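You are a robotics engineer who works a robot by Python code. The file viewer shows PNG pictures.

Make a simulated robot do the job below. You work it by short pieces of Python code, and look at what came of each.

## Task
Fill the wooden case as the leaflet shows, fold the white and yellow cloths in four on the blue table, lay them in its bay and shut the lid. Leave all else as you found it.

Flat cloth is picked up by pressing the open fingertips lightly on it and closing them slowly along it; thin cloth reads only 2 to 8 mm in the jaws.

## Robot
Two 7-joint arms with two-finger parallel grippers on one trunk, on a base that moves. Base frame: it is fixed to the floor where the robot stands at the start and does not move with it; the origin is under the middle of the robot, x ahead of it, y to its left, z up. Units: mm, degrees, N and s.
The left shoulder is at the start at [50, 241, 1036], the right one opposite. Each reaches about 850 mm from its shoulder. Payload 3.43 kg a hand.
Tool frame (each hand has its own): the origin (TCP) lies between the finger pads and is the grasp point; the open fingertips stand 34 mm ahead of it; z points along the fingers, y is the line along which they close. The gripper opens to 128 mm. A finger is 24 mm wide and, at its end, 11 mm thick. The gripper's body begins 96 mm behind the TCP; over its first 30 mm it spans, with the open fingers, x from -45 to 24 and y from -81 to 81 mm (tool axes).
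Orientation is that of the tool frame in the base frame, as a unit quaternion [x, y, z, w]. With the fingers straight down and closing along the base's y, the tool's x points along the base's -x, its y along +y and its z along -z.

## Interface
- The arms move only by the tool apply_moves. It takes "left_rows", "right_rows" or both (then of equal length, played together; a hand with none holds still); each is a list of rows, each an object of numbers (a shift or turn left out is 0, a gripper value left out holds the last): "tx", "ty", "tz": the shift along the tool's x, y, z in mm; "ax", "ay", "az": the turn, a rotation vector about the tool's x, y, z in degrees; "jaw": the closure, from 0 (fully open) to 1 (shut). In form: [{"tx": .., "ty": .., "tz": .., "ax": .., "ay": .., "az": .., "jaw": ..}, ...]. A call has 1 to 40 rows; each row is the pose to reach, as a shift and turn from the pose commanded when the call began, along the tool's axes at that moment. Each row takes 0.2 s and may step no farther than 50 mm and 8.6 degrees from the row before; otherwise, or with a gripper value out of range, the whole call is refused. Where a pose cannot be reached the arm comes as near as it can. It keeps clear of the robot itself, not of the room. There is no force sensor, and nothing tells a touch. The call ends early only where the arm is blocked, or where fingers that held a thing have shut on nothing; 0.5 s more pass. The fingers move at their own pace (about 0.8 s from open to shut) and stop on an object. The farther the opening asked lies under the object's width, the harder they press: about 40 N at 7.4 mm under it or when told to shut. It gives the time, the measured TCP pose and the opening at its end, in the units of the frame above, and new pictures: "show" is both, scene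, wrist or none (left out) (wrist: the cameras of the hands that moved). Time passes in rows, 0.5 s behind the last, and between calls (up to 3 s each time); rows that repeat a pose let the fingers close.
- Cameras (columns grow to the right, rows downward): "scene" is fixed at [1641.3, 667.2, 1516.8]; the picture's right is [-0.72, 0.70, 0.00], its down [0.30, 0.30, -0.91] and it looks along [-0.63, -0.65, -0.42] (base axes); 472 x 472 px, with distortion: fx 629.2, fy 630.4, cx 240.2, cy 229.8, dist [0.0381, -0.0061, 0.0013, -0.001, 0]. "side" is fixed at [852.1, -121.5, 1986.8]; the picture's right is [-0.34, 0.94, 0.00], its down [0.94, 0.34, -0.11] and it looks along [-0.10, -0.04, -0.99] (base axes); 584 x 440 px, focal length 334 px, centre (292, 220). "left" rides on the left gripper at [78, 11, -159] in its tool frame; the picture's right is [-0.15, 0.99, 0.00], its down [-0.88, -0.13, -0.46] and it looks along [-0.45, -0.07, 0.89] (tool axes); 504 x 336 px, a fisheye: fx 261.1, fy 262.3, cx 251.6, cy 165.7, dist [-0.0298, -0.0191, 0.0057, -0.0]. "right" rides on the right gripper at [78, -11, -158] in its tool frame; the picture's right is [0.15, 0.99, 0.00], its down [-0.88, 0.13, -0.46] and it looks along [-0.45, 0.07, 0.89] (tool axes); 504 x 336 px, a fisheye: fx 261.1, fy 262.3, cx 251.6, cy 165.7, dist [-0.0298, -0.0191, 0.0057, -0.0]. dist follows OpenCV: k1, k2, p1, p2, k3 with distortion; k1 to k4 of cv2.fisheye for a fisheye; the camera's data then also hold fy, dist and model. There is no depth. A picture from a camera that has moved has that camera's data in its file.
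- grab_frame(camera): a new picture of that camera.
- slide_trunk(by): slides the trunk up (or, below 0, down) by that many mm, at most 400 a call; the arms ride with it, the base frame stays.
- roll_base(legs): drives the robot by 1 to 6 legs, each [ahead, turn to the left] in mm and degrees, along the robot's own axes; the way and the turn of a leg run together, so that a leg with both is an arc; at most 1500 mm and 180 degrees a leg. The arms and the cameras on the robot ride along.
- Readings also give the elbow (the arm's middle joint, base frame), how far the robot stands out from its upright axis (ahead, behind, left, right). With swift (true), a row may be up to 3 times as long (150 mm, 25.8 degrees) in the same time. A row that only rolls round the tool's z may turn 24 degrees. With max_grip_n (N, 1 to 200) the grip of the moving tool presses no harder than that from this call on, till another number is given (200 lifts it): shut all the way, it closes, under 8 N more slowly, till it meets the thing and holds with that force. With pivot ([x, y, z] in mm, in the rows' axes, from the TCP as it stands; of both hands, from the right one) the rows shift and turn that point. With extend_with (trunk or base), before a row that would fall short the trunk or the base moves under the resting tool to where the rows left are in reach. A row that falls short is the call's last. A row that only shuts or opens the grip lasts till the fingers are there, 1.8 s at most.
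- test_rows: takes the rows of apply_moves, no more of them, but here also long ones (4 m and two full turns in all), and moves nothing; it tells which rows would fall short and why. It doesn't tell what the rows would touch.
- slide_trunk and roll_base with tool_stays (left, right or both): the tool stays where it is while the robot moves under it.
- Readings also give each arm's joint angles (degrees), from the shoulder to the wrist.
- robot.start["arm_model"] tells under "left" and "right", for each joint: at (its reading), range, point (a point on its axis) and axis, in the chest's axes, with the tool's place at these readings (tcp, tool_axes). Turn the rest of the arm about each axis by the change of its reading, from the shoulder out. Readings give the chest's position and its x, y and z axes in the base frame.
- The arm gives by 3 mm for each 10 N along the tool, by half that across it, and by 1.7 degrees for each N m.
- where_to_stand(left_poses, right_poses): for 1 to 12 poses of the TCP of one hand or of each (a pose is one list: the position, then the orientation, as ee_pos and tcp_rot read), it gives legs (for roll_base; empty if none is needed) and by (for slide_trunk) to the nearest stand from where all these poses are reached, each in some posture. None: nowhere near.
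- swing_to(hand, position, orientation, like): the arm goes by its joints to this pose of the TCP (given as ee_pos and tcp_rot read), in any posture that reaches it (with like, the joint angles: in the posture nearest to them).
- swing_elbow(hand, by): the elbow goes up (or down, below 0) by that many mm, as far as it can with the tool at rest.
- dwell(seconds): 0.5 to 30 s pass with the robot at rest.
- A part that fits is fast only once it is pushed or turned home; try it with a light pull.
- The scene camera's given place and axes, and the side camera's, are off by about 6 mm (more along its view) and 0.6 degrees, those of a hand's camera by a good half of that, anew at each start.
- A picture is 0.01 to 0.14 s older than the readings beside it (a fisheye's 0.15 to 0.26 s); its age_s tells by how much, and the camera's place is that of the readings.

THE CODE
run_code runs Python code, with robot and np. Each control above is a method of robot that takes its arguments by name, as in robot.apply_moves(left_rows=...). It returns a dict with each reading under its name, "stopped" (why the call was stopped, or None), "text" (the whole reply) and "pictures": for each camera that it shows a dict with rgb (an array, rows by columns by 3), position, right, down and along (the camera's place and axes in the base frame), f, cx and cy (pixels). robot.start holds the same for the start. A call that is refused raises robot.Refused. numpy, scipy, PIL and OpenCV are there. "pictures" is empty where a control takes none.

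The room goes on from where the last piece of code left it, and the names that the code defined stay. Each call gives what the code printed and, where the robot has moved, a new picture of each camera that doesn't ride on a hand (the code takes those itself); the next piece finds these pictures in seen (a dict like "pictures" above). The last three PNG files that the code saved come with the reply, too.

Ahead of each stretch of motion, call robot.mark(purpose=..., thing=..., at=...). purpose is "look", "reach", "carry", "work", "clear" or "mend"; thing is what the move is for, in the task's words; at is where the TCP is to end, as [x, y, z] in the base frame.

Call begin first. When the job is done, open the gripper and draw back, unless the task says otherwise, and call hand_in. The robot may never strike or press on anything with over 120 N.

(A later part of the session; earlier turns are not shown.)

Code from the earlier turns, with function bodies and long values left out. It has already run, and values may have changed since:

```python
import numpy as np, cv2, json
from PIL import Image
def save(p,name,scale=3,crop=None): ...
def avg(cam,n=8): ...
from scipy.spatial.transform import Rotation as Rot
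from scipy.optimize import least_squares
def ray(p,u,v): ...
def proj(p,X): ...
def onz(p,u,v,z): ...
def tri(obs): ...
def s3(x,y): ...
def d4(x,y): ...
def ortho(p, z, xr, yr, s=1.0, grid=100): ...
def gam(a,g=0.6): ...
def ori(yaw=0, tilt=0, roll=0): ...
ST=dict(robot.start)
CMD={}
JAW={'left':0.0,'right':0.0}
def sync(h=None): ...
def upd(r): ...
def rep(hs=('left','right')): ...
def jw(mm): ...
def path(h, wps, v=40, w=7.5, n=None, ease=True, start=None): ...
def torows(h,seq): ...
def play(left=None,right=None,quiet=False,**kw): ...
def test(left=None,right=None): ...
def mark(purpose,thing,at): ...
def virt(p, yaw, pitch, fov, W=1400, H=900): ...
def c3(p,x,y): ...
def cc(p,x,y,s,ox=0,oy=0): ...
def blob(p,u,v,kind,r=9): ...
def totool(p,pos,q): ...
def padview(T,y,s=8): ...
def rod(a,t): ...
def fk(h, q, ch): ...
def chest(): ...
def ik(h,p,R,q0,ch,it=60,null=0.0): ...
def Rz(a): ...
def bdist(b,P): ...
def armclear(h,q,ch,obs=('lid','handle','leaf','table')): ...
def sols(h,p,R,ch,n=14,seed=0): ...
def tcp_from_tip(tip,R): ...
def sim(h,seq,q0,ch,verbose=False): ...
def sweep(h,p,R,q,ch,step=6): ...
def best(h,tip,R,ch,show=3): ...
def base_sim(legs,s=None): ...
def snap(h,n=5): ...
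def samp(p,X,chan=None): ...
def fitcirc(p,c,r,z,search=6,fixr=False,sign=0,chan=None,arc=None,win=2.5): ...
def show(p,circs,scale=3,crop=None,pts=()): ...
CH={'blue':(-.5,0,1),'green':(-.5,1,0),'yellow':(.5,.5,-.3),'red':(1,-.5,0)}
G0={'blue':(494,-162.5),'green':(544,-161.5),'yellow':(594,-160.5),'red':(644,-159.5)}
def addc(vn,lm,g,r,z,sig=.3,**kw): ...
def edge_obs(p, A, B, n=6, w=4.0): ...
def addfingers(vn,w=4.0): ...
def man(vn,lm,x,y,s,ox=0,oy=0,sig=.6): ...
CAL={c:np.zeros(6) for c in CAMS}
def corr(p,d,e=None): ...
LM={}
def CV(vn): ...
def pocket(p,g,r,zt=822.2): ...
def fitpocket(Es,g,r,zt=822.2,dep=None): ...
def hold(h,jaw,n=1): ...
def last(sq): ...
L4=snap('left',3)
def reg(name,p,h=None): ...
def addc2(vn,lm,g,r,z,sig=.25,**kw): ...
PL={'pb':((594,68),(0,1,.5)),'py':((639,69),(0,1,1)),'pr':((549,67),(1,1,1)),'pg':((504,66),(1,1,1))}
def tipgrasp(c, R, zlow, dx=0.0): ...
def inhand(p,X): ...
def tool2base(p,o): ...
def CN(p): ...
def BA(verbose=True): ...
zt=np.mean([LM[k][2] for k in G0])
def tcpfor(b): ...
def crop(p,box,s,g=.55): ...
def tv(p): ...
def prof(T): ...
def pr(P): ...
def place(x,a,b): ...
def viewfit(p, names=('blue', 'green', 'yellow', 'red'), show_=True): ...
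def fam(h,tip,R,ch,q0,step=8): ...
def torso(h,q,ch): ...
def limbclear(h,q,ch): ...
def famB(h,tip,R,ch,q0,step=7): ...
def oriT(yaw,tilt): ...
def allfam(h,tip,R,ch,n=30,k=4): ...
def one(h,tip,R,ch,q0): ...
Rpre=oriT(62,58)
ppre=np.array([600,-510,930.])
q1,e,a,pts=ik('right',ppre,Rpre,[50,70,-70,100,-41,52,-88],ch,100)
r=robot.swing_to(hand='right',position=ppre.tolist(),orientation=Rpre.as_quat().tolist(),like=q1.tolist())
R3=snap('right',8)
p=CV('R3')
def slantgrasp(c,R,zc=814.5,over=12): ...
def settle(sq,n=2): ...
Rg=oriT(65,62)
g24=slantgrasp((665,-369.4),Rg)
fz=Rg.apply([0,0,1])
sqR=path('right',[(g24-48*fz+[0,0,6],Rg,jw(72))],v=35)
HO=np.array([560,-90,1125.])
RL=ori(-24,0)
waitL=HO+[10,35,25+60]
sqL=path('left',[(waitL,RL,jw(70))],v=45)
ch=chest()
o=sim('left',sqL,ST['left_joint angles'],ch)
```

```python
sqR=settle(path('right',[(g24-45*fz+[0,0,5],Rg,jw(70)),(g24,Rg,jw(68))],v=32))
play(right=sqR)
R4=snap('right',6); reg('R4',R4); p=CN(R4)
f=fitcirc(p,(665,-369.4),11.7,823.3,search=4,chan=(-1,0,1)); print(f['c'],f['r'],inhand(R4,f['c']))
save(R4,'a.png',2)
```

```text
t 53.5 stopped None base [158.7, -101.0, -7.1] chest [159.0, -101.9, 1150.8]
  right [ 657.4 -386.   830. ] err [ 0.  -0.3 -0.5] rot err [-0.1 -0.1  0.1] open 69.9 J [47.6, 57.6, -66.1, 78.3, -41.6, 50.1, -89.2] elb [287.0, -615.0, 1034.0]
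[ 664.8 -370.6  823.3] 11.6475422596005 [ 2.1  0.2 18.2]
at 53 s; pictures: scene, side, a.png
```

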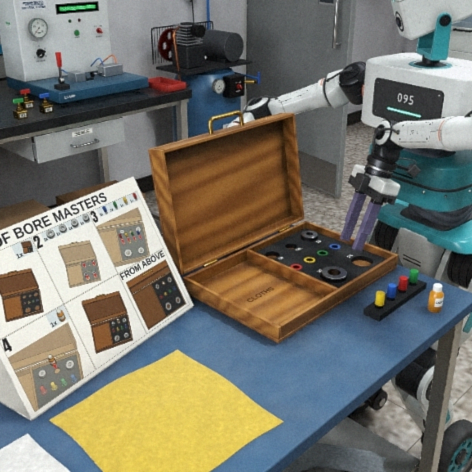

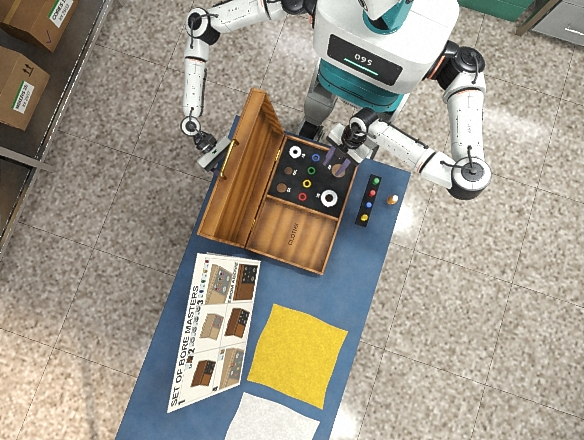

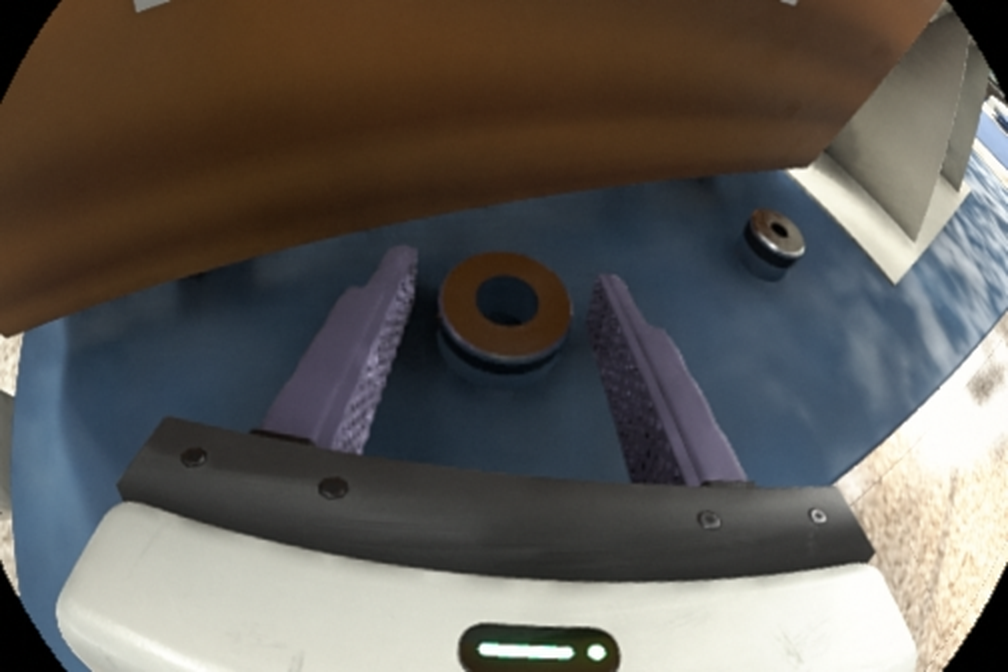

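```python
print('r12',onz(*cc(p,779,229,2),823.3))
play(right=hold('right',jw(40)))
R5=snap('right',4); f=fitcirc(CN(R5),(665,-370),11.7,823.3,search=3,chan=(-1,0,1)); o24=inhand(R5,f['c']); print(o24)
RP=oriT(66,62)
def viaR(pts,R,o): return [(np.array(x,float)-R.apply(o),R) for x in pts]
sqR=settle(path('right',viaR([(655,-392,850),(610,-440,990),(570,-440,1140),(555,-340,1185),(557,-190,1150),HO],RP,o24),v=45))
ch=chest(); o=sim('right',sqR,ST['right_joint angles'],ch)
for s,x in zip(sqR,o): print(s[0],x[0],x[3],x[4],limbclear('right',x[0],ch))
sqL=path('left',[(waitL,RL,jw(70))],v=45,n=12)
test(left=sqL,right=sqR)
```

```text
r12 [ 824.5 -362.5  823.3]
t 54.2 stopped None base [158.7, -101.0, -7.1] chest [159.0, -101.9, 1150.8]
  right [ 657.5 -386.   830.1] err [ 0.1 -0.3 -0.4] rot err [-0.2 -0.   0.1] open 49.0 J [47.6, 57.6, -66.1, 78.3, -41.6, 50.1, -89.1] elb [287.0, -615.0, 1034.0]
[ 2.3 -0.2 18.7]
[ 651.8 -400.5  846.1] [ 48.4  60.  -65.4  79.  -40.8  52.7 -88.8] [ 279.5 -621.1 1043.6] (52, 'body', 'table') 135
[ 640.9 -419.6  877.9] [ 50.2  64.5 -64.3  81.8 -39.8  55.7 -87. ] [ 265.3 -632.1 1061.5] (84, 'body', 'table') 173
[ 629.2 -436.3  913. ] [ 52.2  69.1 -63.1  84.9 -38.8  58.3 -84.4] [ 249.5 -641.5 1079.9] (107, 'body', 'lid') 202
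[ 617.3 -449.3  949.9] [ 54.6  73.3 -61.8  87.8 -37.9  61.1 -81.3] [ 234.3 -648.3 1097.1] (113, 'body', 'lid') 208
[ 605.9 -455.8  987.3] [ 57.4  76.9 -60.3  90.7 -37.5  63.5 -77.5] [ 220.9 -652.7 1111.9] (113, 'body', 'lid') 211
[ 594.8 -456.1 1026.6] [ 60.7  79.7 -58.6  93.7 -37.4  65.7 -72.5] [ 209.8 -655.3 1124.3] (106, 'body', 'lid') 213
[ 583.5 -456.1 1069.9] [ 64.7  81.6 -56.3  95.8 -37.5  68.9 -66.7] [ 201.8 -656.7 1134.5] (108, 'body', 'lid') 217
[ 573.  -456.1 1110.9] [ 68.9  82.4 -53.7  96.5 -37.8  72.5 -60.9] [ 198.7 -657.2 1141.3] (124, 'body', 'lid') 218
[ 564.3 -456.1 1142.7] [ 72.4  82.3 -51.6  96.4 -38.1  75.7 -56.2] [ 199.2 -657.3 1145.4] (139, 'body', 'lid') 218
[ 557.  -441.3 1165.4] [ 75.1  81.9 -50.1  98.8 -38.8  76.  -51. ] [ 201.6 -657.2 1148. ] (134, 'body', 'lid') 218
[ 550.7 -398.9 1184.2] [ 78.   79.9 -49.  105.3 -41.3  72.3 -42.3] [ 211.7 -656.3 1149.3] (112, 'body', 'lid') 216
[ 548.1 -354.7 1191.8] [ 80.3  76.7 -49.1 111.1 -45.1  67.8 -34. ] [ 228.8 -654.  1149.2] (96, 'body', 'lid') 195
[ 548.3 -316.9 1187.5] [ 81.4  73.5 -50.3 115.8 -49.6  63.3 -27.6] [ 246.2 -650.7 1148. ] (84, 'body', 'lid') 170
[ 548.8 -278.1 1177.7] [ 82.3  69.6 -52.5 120.2 -55.4  58.6 -20.8] [ 266.7 -645.3 1146.4] (59, 'body', 'handle') 142
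[ 549.4 -239.1 1165.9] [ 83.5  64.9 -55.6 123.8 -62.8  54.2 -13.2] [ 291.3 -637.  1145.3] (41, 'body', 'handle') 115
[ 550.2 -200.3 1155.3] [ 85.1  59.3 -59.4 126.2 -71.2  50.7  -4.7] [ 319.3 -624.5 1146.3] (46, 'body', 'lid') 93
[ 551.2 -161.8 1145.9] [ 87.   53.1 -63.5 127.4 -80.1  48.2   4.1] [ 349.1 -607.3 1149.2] (56, 'body', 'lid') 74
[ 552.4 -123.4 1136.2] [ 88.5  46.3 -67.5 127.4 -89.4  46.5  13. ] [ 379.  -585.1 1152.6] (56, 'fore', 'lid') 58
[ 553.  -107.1 1132. ] [ 88.9  43.3 -69.  127.1 -93.3  46.1  16.6] [ 391.4 -574.  1153.5] (50, 'fore', 'lid') 51
[ 553.1 -106.1 1131.8] [ 88.9  43.1 -69.1 127.1 -93.5  46.1  16.8] [ 392.2 -573.4 1153.5] (50, 'fore', 'lid') 50
every row is in reach
at 54 s; pictures: scene, side
```

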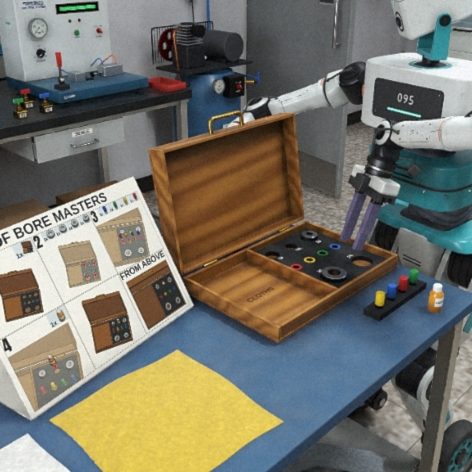

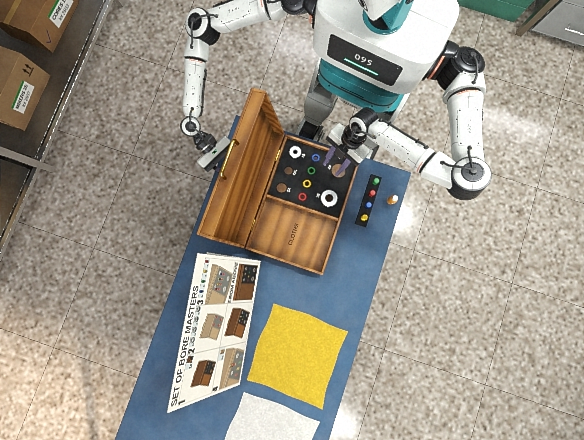

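```python
sqL=path('left',[(waitL,RL,jw(70))],v=45,n=17)
mark('carry','ring 24',sqR[-1][0])
play(left=sqL,right=sqR)
L19=snap('left',8); R6=snap('right',6); save(np.vstack([L19['rgb'],R6['rgb']]),'a.png',2)
c=tool2base(R6,o24); print('ring by right',c)
f=fitcirc(CN(R6),c,11.7,c[2],search=3,chan=(-1,-1,-1)); print(f['c'],f['r'],f['res'])
f2=fitcirc(CN(L19),c,11.7,c[2],search=6,chan=(-1,-1,-1)); print('by left',f2['c'],f2['r'],f2['res'])
print(tri([(CN(R6),*f['uv']),(CN(L19),*f2['uv'])]))
```

```text
t 58.6 stopped None base [158.7, -101.0, -7.1] chest [159.2, -101.9, 1151.6]
  left [ 570.2  -55.1 1209.2] err [ 0.2 -0.1 -0.8] rot err [-0.2 -0.1 -0. ] open 69.2 J [131.6, 23.8, -92.5, 84.0, 127.3, -107.0, 48.3] elb [468.0, 211.0, 1344.0]
  right [ 553.1 -105.4 1131.9] err [0.  0.7 0.1] rot err [-0.2  0.1  0.1] open 49.0 J [88.4, 42.7, -68.4, 127.0, -93.7, 46.9, 16.7] elb [394.0, -572.0, 1152.0]
ring by right [ 560.   -89.3 1125.1]
[ 559.7  -89.1 1125.1] 11.888802807829054 0.08818642430960821
by left [ 560.1  -90.9 1125.1] 11.836455934579384 0.15253676747128342
(array([ 559.4,  -90.3, 1126.8]), [0.3, 0.3])
at 59 s; pictures: scene, side, a.png
```

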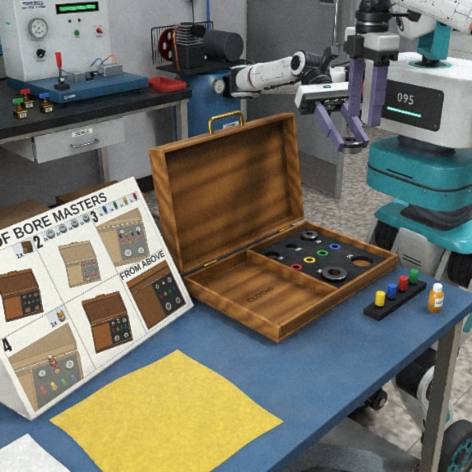

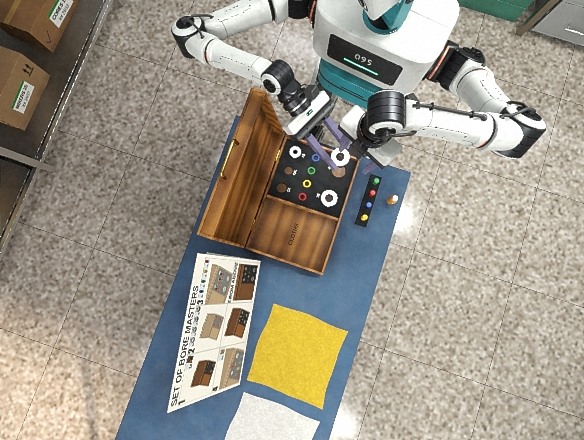

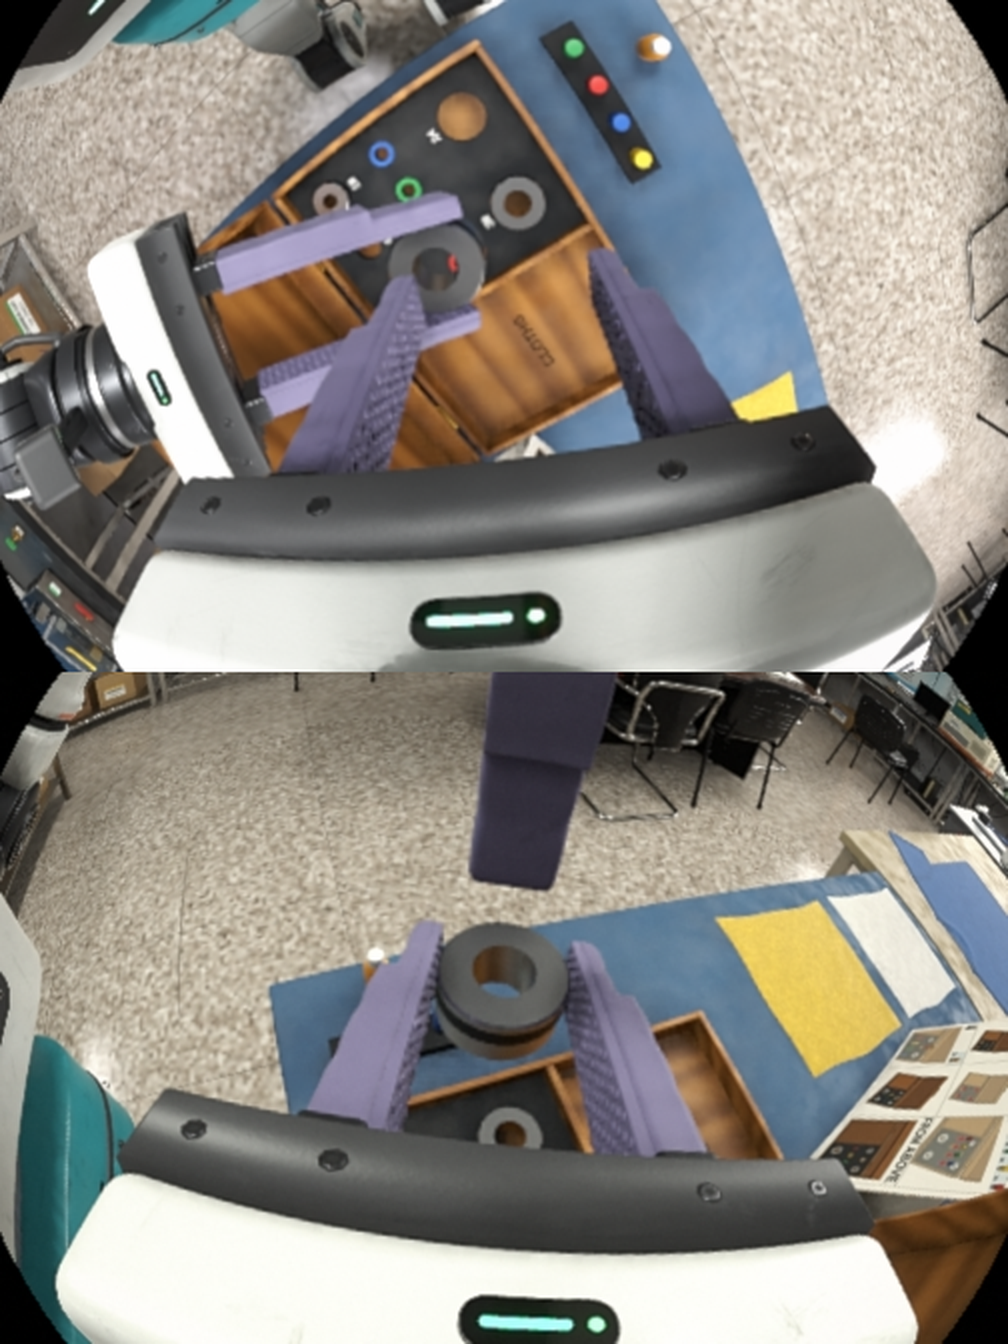

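```python
gL=np.array([559.4,-90.3,1151.3])
sqL=settle(path('left',[(gL+[1,3,28],RL,jw(66)),(gL,RL,jw(64))],v=25))
r=test(left=sqL)
if r['every row is in reach']:
    mark('reach','ring 24',gL)
    play(left=sqL)
    L20=snap('left',6); R7=snap('right',6); save(np.vstack([L20['rgb'],R7['rgb']]),'a.png',2)
    f=fitcirc(CN(R7),c,11.7,1126.5,search=3,chan=(-1,-1,-1)); f2=fitcirc(CN(L20),c,11.7,1126.5,search=4,chan=(-1,-1,-1))
    X,e=tri([(CN(R7),*f['uv']),(CN(L20),*f2['uv'])]); print(X,e,inhand(L20,X),f2['r'])
```

```text
every row is in reach
at 59 s; pictures: scene, side
```

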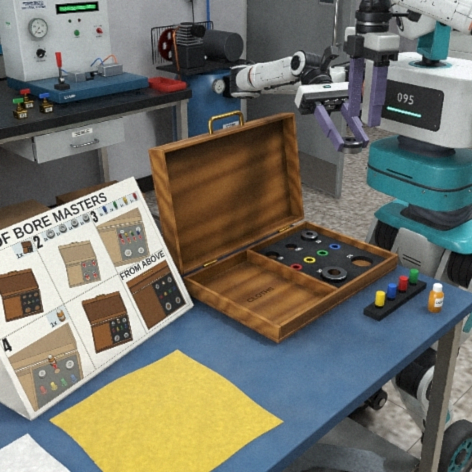

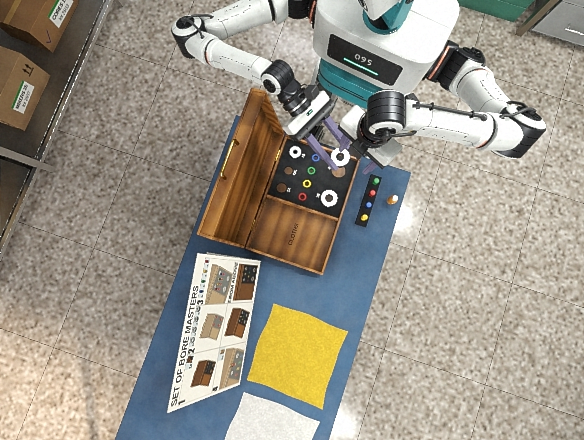

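```python
mark('reach','ring 24',gL)
play(left=sqL)
L20=snap('left',6); R7=snap('right',6); save(np.vstack([L20['rgb'],R7['rgb']]),'a.png',2)
f2=fitcirc(CN(L20),c,11.7,1126.5,search=4,chan=(-1,-1,-1)); print(f2['c'],inhand(L20,f2['c']),f2['r'])
```

```text
t 60.2 stopped None base [158.7, -101.0, -7.1] chest [159.2, -101.9, 1151.6]
  left [ 559.8  -90.1 1150.8] err [ 0.4  0.2 -0.5] rot err [-0.2 -0.2 -0. ] open 63.2 J [126.8, 21.4, -93.3, 91.3, 124.5, -99.0, 54.8] elb [486.0, 196.0, 1328.0]
[ 560.3  -89.9 1126.5] [-0.3  0.4 24.3] 11.663445347823224
at 60 s; pictures: scene, side, a.png
```

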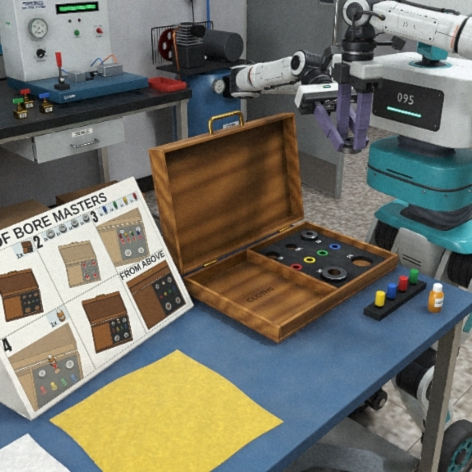

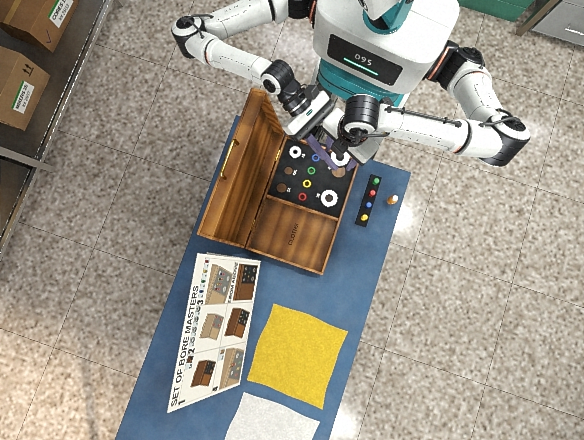

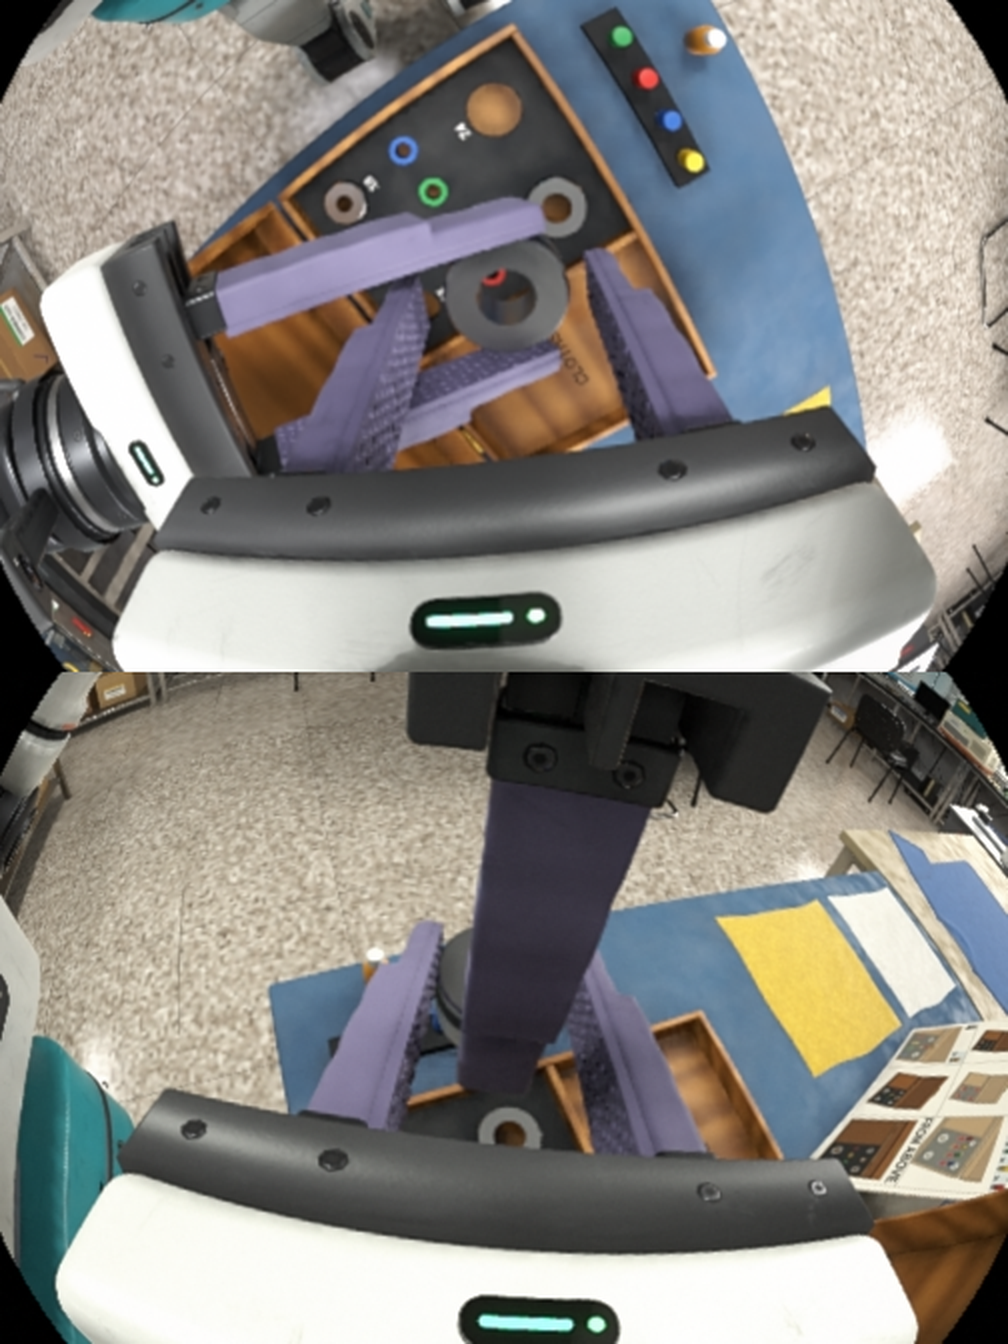

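```python
play(left=hold('left',jw(40)))
assert 47<ST['left_opening']<51.5
mark('clear','ring 24',CMD['right'][0])
play(right=hold('right',jw(62)))
L21=snap('left',6); f2=fitcirc(CN(L21),(560,-90),11.7,L21['tcp'][2]-24.3,search=3,chan=(-1,-1,-1)); oL=inhand(L21,f2['c']); print(oL,f2['r'],f2['res'])
Rg12=oriT(52,62); g12=slantgrasp((824.5,-362.5),Rg12,814.5,11); fz=Rg12.apply([0,0,1])
wp=viaR([(557-18,-135,1135),(548,-230,1165),(552,-350,1192),(570,-460,1160)],RP,o24)+viaR([(660,-490,1020)],oriT(60,62),o24)+[(g12-75*fz+[0,0,15],Rg12,jw(54))]
sqR=settle(path('right',wp,v=45))
ch=chest(); o=sim('right',sqR,ST['right_joint angles'],ch)
for s,x in zip(sqR,o): print(s[0],x[0],x[3],x[4],limbclear('right',x[0],ch))
H24=np.array([506.9,-68.5]); RL2=ori(-15,0)
hv=np.array([*H24,822.4+22.9+7])-RL2.apply(oL)
sqL=[(CMD['left'][0],RL,JAW['left'])]*2+settle(path('left',[(hv+[8,0,60],RL2),(hv,RL2)],v=35))
print(hv,sim('left',sqL,ST['left_joint angles'],ch)[-1]); test(left=sqL,right=sqR); save(L21,'a.png',2)
```

```text
t 60.8 stopped None base [158.7, -101.0, -7.1] chest [159.2, -101.9, 1151.6]
  left [ 560.1  -89.9 1150.7] err [ 0.7  0.4 -0.6] rot err [-0.2 -0.2 -0. ] open 49.0 J [126.7, 21.5, -93.3, 91.3, 124.5, -99.0, 54.8] elb [486.0, 196.0, 1328.0]
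t 61.6 stopped None base [158.7, -101.0, -7.1] chest [159.2, -101.9, 1151.6]
  right [ 553.6 -105.7 1131.8] err [0.5 0.4 0. ] rot err [-0.1 -0.1  0.1] open 61.9 J [88.1, 42.8, -68.4, 127.1, -93.9, 46.6, 16.6] elb [393.0, -572.0, 1151.0]
[ 0.2 -0.4 24.3] 11.671843157803306 0.08483995661092258
[ 539.9 -126.5 1135.9] [ 87.9  47.7 -66.4 130.2 -90.   46.9  14.7] [ 373.2 -590.  1151.5] (58, 'fore', 'lid') 60
[ 532.5 -164.9 1145.6] [ 87.1  55.6 -62.8 131.2 -80.2  47.8   6.3] [ 337.8 -614.5 1151. ] (54, 'body', 'lid') 79
[ 536.9 -205.  1158.9] [ 85.8  61.8 -58.9 128.5 -69.6  50.5  -4.3] [ 307.5 -630.3 1150.1] (48, 'body', 'lid') 100
[ 541.  -245.7 1171.7] [ 84.4  67.  -55.4 124.6 -60.5  54.6 -13.9] [ 280.9 -640.9 1149.5] (52, 'body', 'handle') 124
[ 542.5 -286.8 1183.7] [ 83.2  71.5 -52.4 120.2 -53.1  59.4 -22. ] [ 256.8 -648.2 1150.2] (71, 'body', 'handle') 152
[ 543.5 -328.4 1194.5] [ 82.3  75.1 -50.3 114.9 -47.4  64.9 -29.1] [ 237.7 -652.5 1151.7] (94, 'body', 'lid') 182
[ 545.3 -369.5 1198.7] [ 81.2  77.9 -49.2 109.1 -43.3  70.1 -35.7] [ 222.5 -655.  1152.4] (108, 'body', 'lid') 209
[ 549.6 -416.8 1192.1] [ 79.2  80.4 -49.1 102.1 -40.2  75.4 -43.8] [ 209.7 -656.5 1151.9] (130, 'body', 'lid') 216
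[ 557.  -460.1 1177.9] [ 77.1  81.2 -49.9  94.6 -38.7  80.1 -51.5] [ 205.5 -656.9 1150.2] (156, 'body', 'lid') 217
[ 567.1 -480.4 1159.9] [ 75.2  80.9 -51.   90.7 -38.7  80.9 -56. ] [ 206.8 -656.8 1147.3] (166, 'body', 'lid') 217
[ 585.2 -491.5 1129.4] [ 72.1  80.2 -52.9  88.4 -39.3  78.3 -60.4] [ 210.5 -656.3 1142. ] (161, 'body', 'lid') 216
[ 609.5 -499.7 1090. ] [ 68.6  77.8 -55.1  84.9 -40.2  74.9 -65.3] [ 221.9 -654.5 1132.6] (149, 'body', 'lid') 212
[ 635.8 -504.4 1049.4] [ 65.6  74.1 -57.   80.5 -41.2  71.7 -69.7] [ 238.9 -650.6 1119.9] (145, 'body', 'lid') 207
[ 660.2 -504.8 1014.7] [ 63.5  70.2 -58.4  76.3 -42.3  68.7 -72.7] [ 256.5 -644.9 1106.9] (146, 'body', 'lid') 201
[ 684.2 -498.3  982.8] [ 61.8  65.9 -59.6  72.7 -43.5  65.2 -74.7] [ 274.6 -637.2 1093.4] (142, 'body', 'lid') 192
[ 708.9 -485.2  951.9] [ 60.5  61.2 -60.7  69.3 -44.9  61.3 -76. ] [ 294.  -626.7 1078.9] (132, 'body', 'lid') 183
[ 734.2 -466.2  922. ] [ 59.4  55.9 -61.9  65.7 -46.4  57.1 -76.8] [ 314.7 -612.8 1063.9] (116, 'body', 'lid') 170
[ 760.1 -442.   893.2] [ 58.7  50.  -63.   61.6 -47.9  52.9 -77.3] [ 337.  -594.4 1048.8] (95, 'body', 'lid') 155
[ 771.5 -430.3  881.3] [ 58.6  47.2 -63.5  59.6 -48.5  51.1 -77.5] [ 346.9 -585.  1042.5] (84, 'body', 'lid') 147
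[ 772.  -429.7  880.7] [ 58.6  47.  -63.5  59.4 -48.6  51.1 -77.6] [ 347.6 -584.4 1042.2] (84, 'body', 'lid') 147
[507.2 -68.2 876.6] (array([ 106.5,   24.7, -114.6,  120.6,   94.6,  -67.5,   83.8]), np.float64(0.002138619290531026), np.float64(0.00043895344918832576), array([ 529.8,  209.4, 1225.9]), (159, 'body', 'lid'))
every row is in reach
at 62 s; pictures: scene, side, a.png
```

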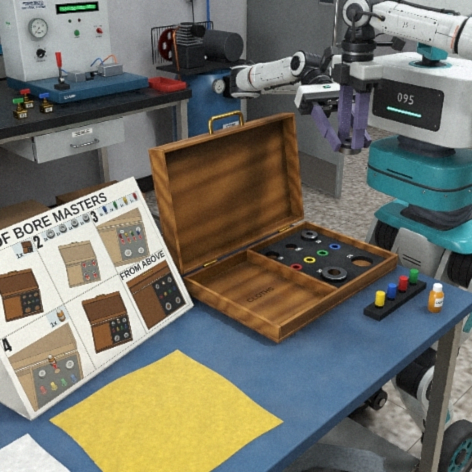

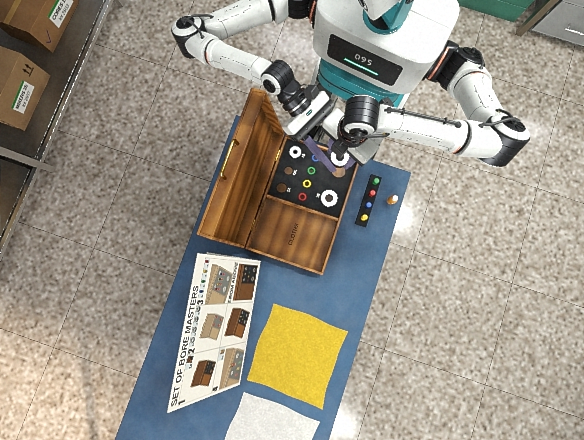

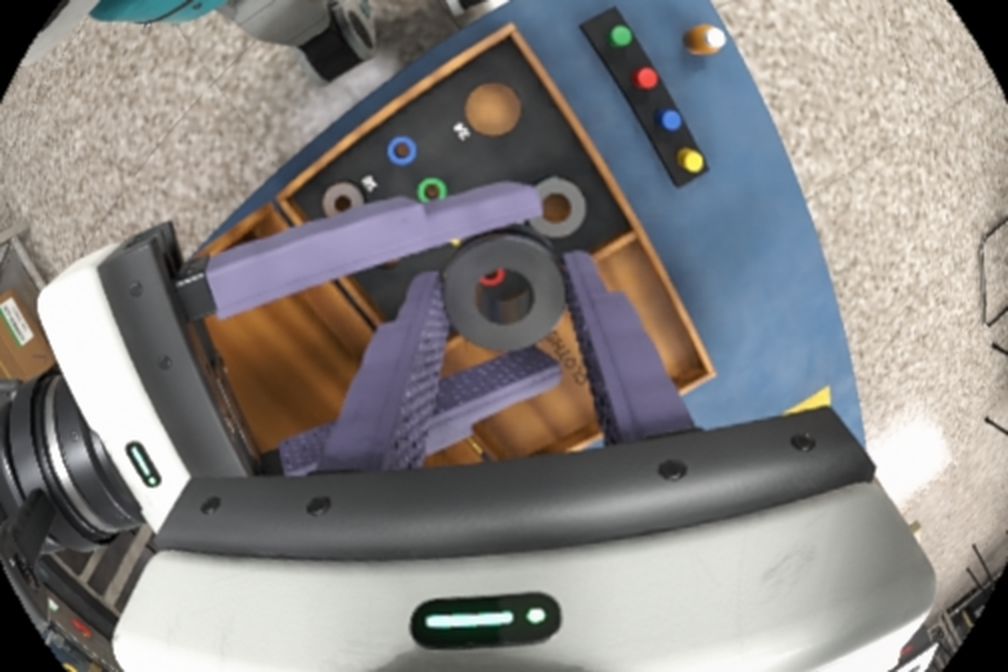

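```python
sqL=[(CMD['left'][0],RL,JAW['left'])]*3+settle(path('left',[(hv+[8,0,60],RL2),(hv,RL2)],v=30))
mark('carry','ring 24',hv-[0,0,18])
play(left=sqL,right=sqR)
L22=snap('left',10); R8=snap('right',6); S4=avg('scene',10); D4=avg('side',10)
save(np.vstack([L22['rgb'],R8['rgb']]),'a.png',2)
cl,t2w=viewfit(L22); B=t2w(oL); print('ring top',B)
f=fitcirc(cl,B,11.7,B[2],search=2,chan=(-1,-1,-1)); fa=fitcirc(cl,H24,25.7,zt,search=1,fixr=True,chan=(1,0,-.8),arc=(115,215)); print(f['c'],'pocket arc',fa['c'],fa['res'])
sc=corr(S4,CAL['scene']); fs=fitcirc(sc,B,11.7,B[2],search=3,chan=(-1,-1,-1)); print(fs['c'],fs['r'],fs['res'],tri([(cl,*f['uv']),(sc,*fs['uv'])]))
Image.fromarray(np.hstack([show(sc,[(B,11.7)],12,(335,220,385,280)),show(cl,[((*H24,zt),25.7),(B-[0,0,22.9],25)],8,(205,100,300,190))])).save('b.png')
```

```text
t 66.3 stopped None base [158.7, -101.0, -7.1] chest [159.1, -101.9, 1152.0]
  left [507.2 -68.4 875.4] err [-0.  -0.2 -1.2] rot err [-0.2 -0.1  0.1] open 49.0 J [107.1, 24.5, -115.6, 120.7, 94.6, -66.4, 83.8] elb [529.0, 208.0, 1229.0]
  right [ 772.  -429.7  880.1] err [-0.  -0.  -0.6] rot err [0.2 0.1 0.2] open 55.0 J [57.9, 46.5, -61.9, 58.8, -49.7, 52.0, -77.4] elb [348.0, -583.0, 1040.0]
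view offset [-0.1, -0.7, 0.37, -0.01, -0.0, -0.0] n 1 res 0.0
ring top [506.8 -69.5 851.5]
[506.7 -69.4 851.5] pocket arc [506.1 -68.8 822.4] 0.1134262444973384
[512.8 -67.6 851.5] 10.059466077774893 0.49950598290972703 (array([508.1, -70.3, 848.6]), [0.4, 0.4])
at 66 s; pictures: scene, side, a.png, b.png
```

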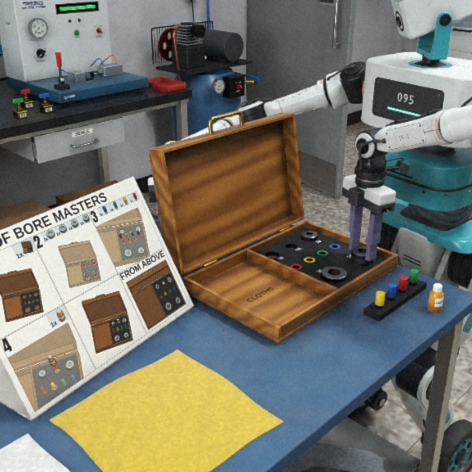

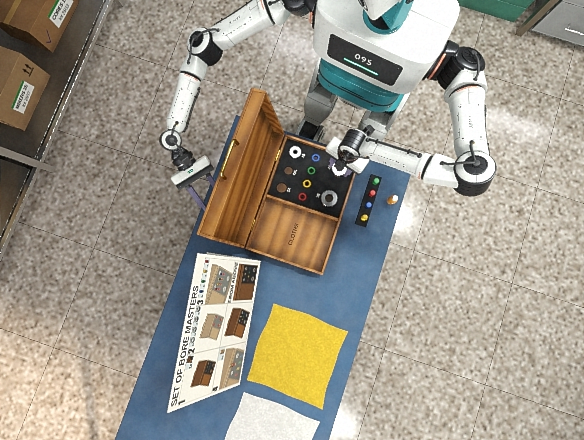

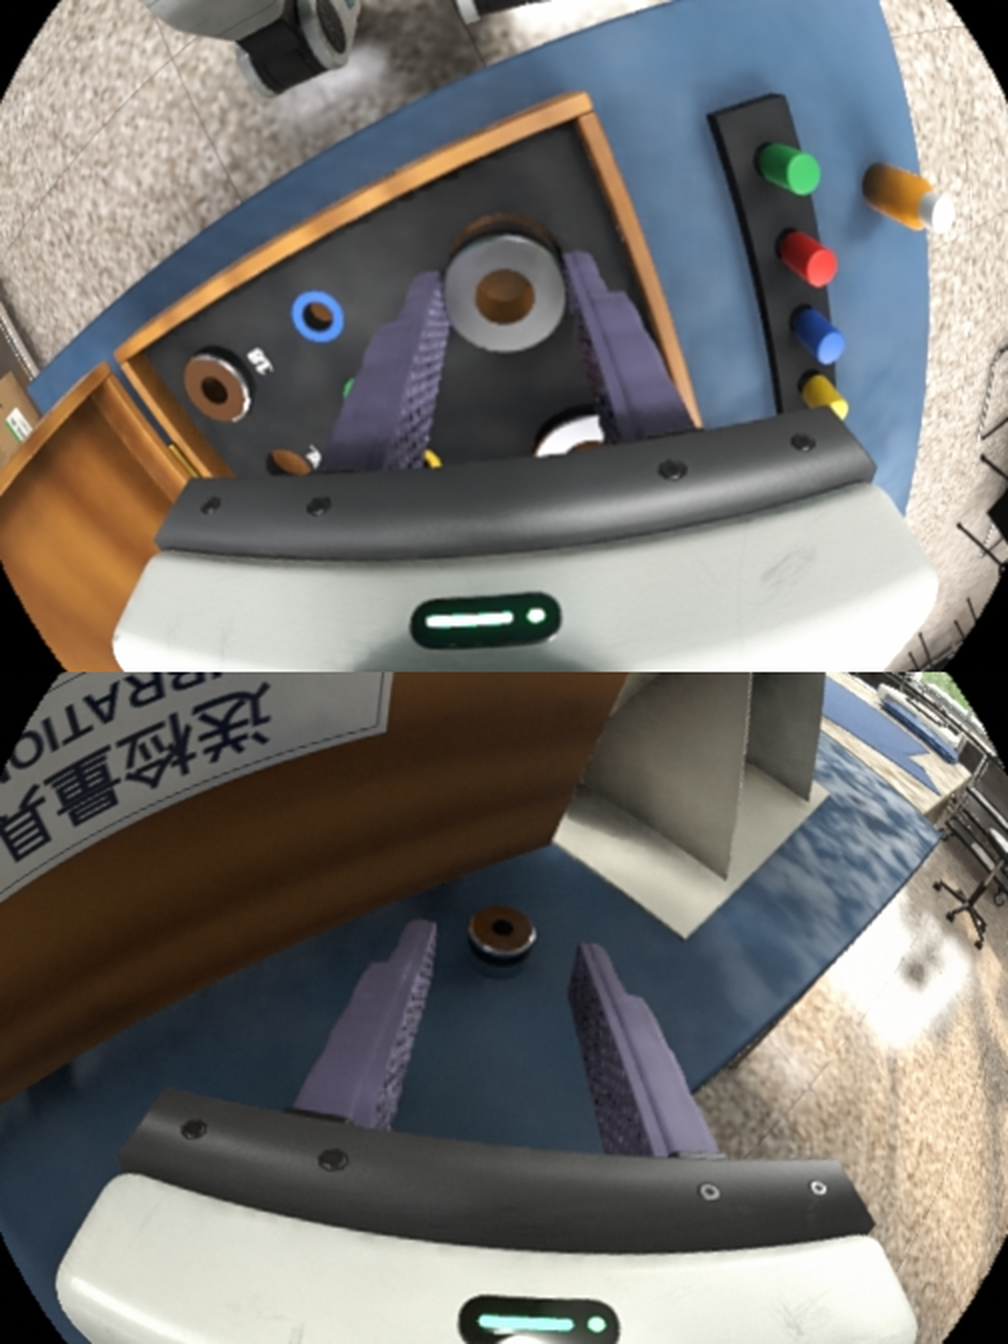

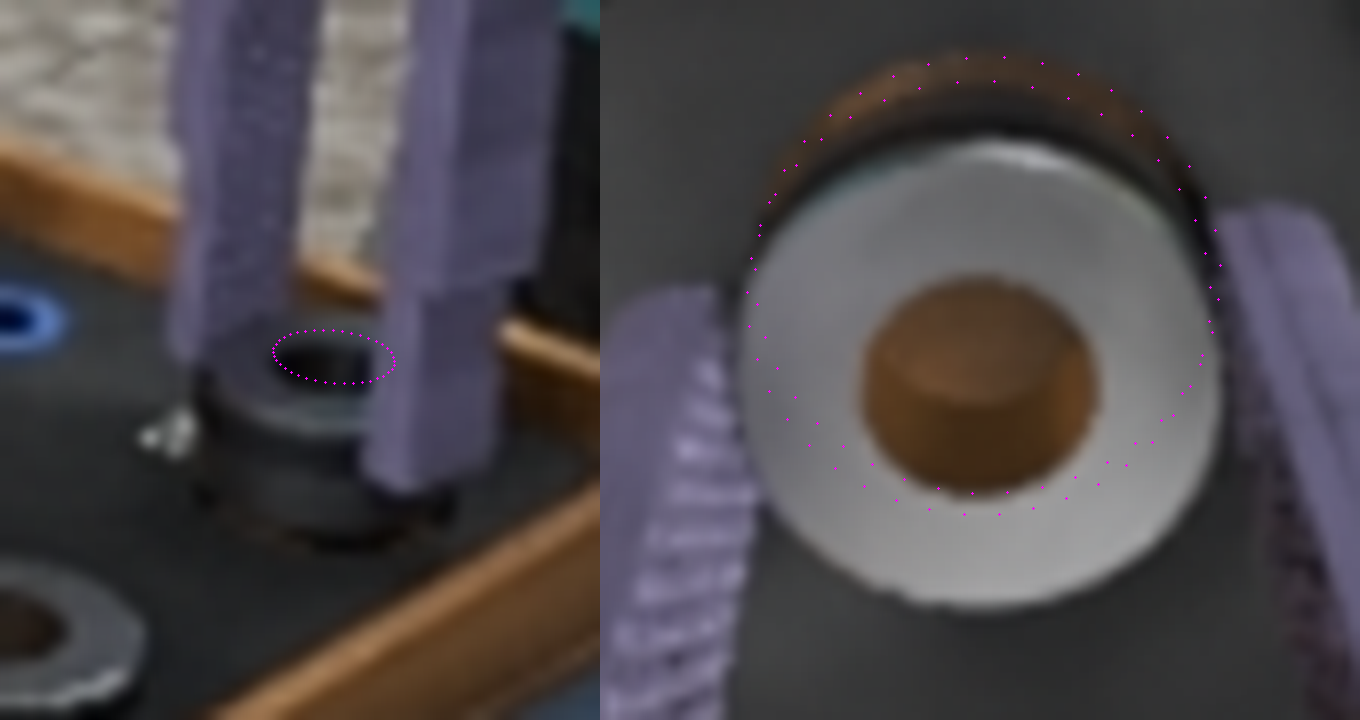

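```python
def viewfit(p,show_=True,extra=()):
    q=CN(p); ob_=[]
    L=[(LM[k],13.5,CH[k],.08) for k in G0 if k not in FILLED]+[(LM[k],8.8,None,.15) for k in PL if k not in TAKEN]+list(extra)
    for X,r,chn,sg in L:
        uv=proj(q,X)
        if not(12<uv[0]<492 and 12<uv[1]<225): continue
        f=fitcirc(q,X,r,X[2],search=3,chan=chn,win=2.5 if r>10 else 1.5)
        if f and f['res']<.22 and abs(f['r']-r)<.45 and f['n']>=66 and np.linalg.norm(f['c']-X)<4.5: ob_.append((X,f['uv'],sg))
    def fn(x): 
        c=corr(p,CAL[p['hand']],x); return np.concatenate([(proj(c,X)-uv)/sg for X,uv,sg in ob_]+[x/np.array([1.5,1.5,1.5,.08,.08,.08])])
    so=least_squares(fn,np.zeros(6),loss='soft_l1',f_scale=2); c=corr(p,CAL[p['hand']],so.x)
    if show_: print('view offset',np.round(so.x,2).tolist(),'n',len(ob_),'res',np.round(so.fun[:-6],1))
    def t2w(o):
        X=tool2base(p,o); return q['position']+so.x[:3]+Rot.from_rotvec(np.radians(so.x[3:])).apply(X-q['position'])
    return c,t2w
FILLED=set(); TAKEN=set()
cl,t2w=viewfit(L22); B=t2w(oL); print('ring top',B)
for rr in(25.7,26): print(fitcirc(cl,H24,rr,zt,search=1,fixr=True,chan=(1,0,-.8),arc=(115,215))['c'])
for z in(-1,0,1):
    f=fitcirc(cl,B,11.7,B[2]+z,search=1); f1=fitcirc(cl,B,24.8,B[2]+z,search=1,chan=(1,1,1),win=1.5); print(z,f['c'],round(f['r'],2),f1['c'],round(f1['r'],2))
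f=fitcirc(CN(L4),(705,111),14.7,823.3,search=3); f1=fitcirc(CN(L4),(705,111),28.5,823.3,search=3,chan=(1,.3,-.5)); print('r30 ref',f['r'],f1['r'],inhand(L4,f['c']))
```

```text
view offset [-0.24, -0.77, 0.15, -0.03, -0.01, 0.07] n 4 res [-0.2  0.   0.8 -1.2  1.2  0.3 -1.8  0.8]
ring top [506.7 -69.6 851.3]
[506.  -68.9 822.4]
[506.3 -68.9 822.4]
-1 [507.1 -69.7 850.3] 11.7 [506.6 -69.4 850.3] 24.63
0 [506.6 -69.5 851.3] 11.65 [506.2 -69.2 851.3] 24.49
1 [506.3 -69.3 852.3] 11.58 [505.8 -69.  852.3] 24.38
r30 ref 14.726309399600233 28.68505676608 [-0.2 -0.4 23.9]
at 66 s; pictures: none, as the robot has not moved
```

```python
def insert(h,dxy,d1,d2,tol=.9):
    p0,R=CMD[h]; J=JAW[h]; a=p0+[dxy[0],dxy[1],0]; e0=ST[h+'_ee_pos'][2]-p0[2]
    play(**{h:[(a+[0,0,-d1*k],R,J) for k in(.25,.55,.85,1.)]})
    e=ST[h+'_ee_pos'][2]-CMD[h][0][2]
    if e>tol: print('BLOCKED',e); return False
    n=max(2,int(np.ceil((d2-d1)/4.5)))
    play(**{h:[(a+[0,0,-d1-(d2-d1)*k/n],R,J) for k in range(1,n+1)]}); return True
ok=insert('left',(-0.1,0.7),10.0,17.3)
L23=snap('left',4); save(L23,'a.png',2)
```

```text
t 67.3 stopped None base [158.7, -100.9, -7.1] chest [158.4, -101.5, 1152.1]
  left [505.8 -66.9 869.7] err [-1.3  0.6  3.1] rot err [-0.3  0.   0.2] open 48.8 J [106.3, 24.6, -116.1, 120.8, 93.7, -65.9, 84.1] elb [530.0, 209.0, 1225.0]
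BLOCKED 3.1003270367473306
at 67 s; pictures: scene, side, a.png
```

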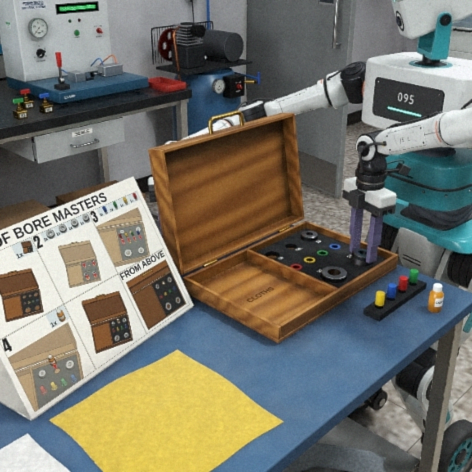

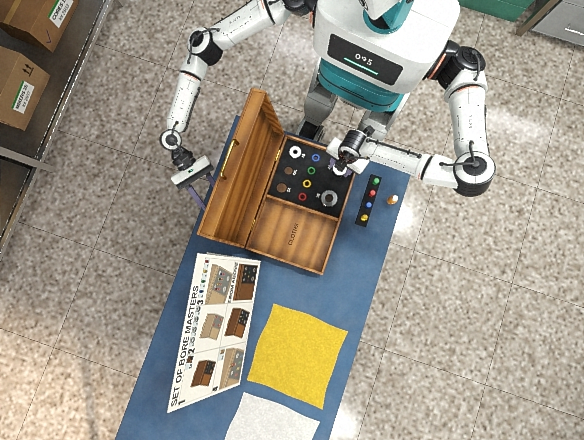

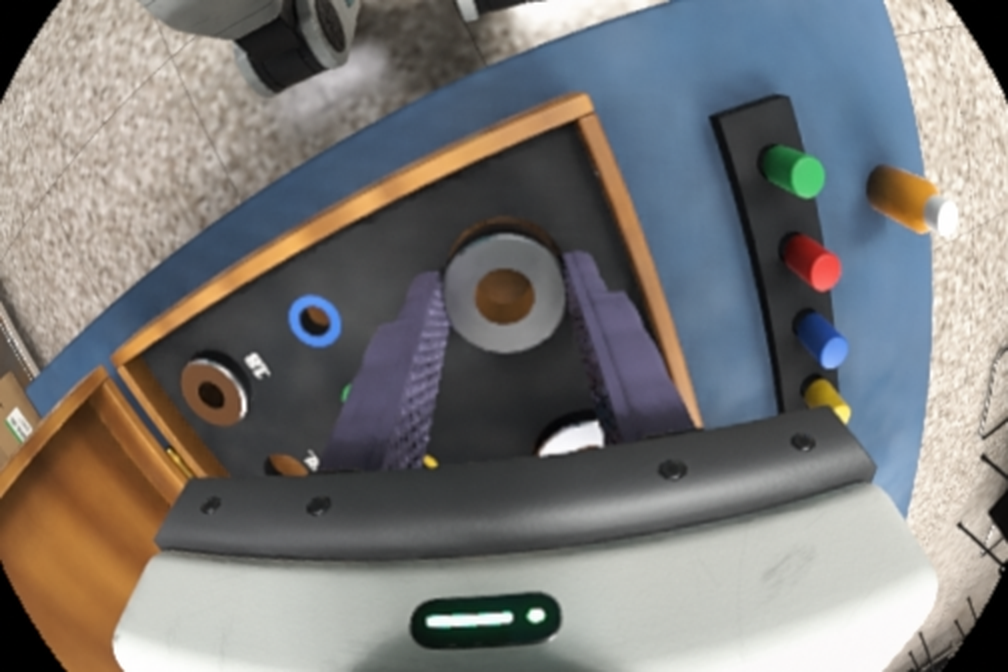

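```python
L23=snap('left',12); cl,t2w=viewfit(L23); B=t2w(oL); print('ring top',B)
f=fitcirc(cl,B,11.7,B[2],search=1); print(f['c'],f['r']); print(fitcirc(cl,H24,25.8,zt,search=1,fixr=True,chan=(1,0,-.8),arc=(125,205))['c'])
b2=(212,100,294,182)
a,b=crop(L22,b2,10),crop(L23,b2,10)
for im in(a,b):
    for y in range(0,820,100): cv2.line(im,(400,y),(420,y),(255,0,255),1)
Image.fromarray(np.hstack([a,b])).save('a.png')
def prof2(p,z=24.3):
    T=tv(p); xs=np.arange(-30,50,.1); X=np.stack([xs,0*xs-.3,0*xs+z],1); return xs,sum(samp(T,X+[0,d,0]) for d in(-2,-1,0,1,2))/5
im=np.full((660,1640,3),255,np.uint8)
for i,p in enumerate((L22,L23)):
    xs,s=prof2(p); y0=330*i+310
    for x in range(-30,51,2):
        cv2.line(im,(20+(x+30)*20,y0-300),(20+(x+30)*20,y0),(215,215,215),1); cv2.putText(im,str(x),(10+(x+30)*20,y0+14),0,.4,(0,0,0),1)
    for c_,k in enumerate([(255,0,0),(0,160,0),(0,0,255)]):
        cv2.polylines(im,[np.stack([20+(xs+30)*20,y0-np.sqrt(s[:,c_])*18],1).astype(np.int32)],False,k,1)
Image.fromarray(im).save('b.png')
```

```text
view offset [0.79, -1.91, 1.79, 0.03, -0.06, -0.04] n 4 res [-0.1 -0.3  1.2  0.1  0.9  0.4 -2.4  0.4]
ring top [506.4 -69.2 847.3]
[506.2 -69.  847.3] 11.764084293221138
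[506.  -68.8 822.4]
at 67 s; pictures: a.png, b.png
```

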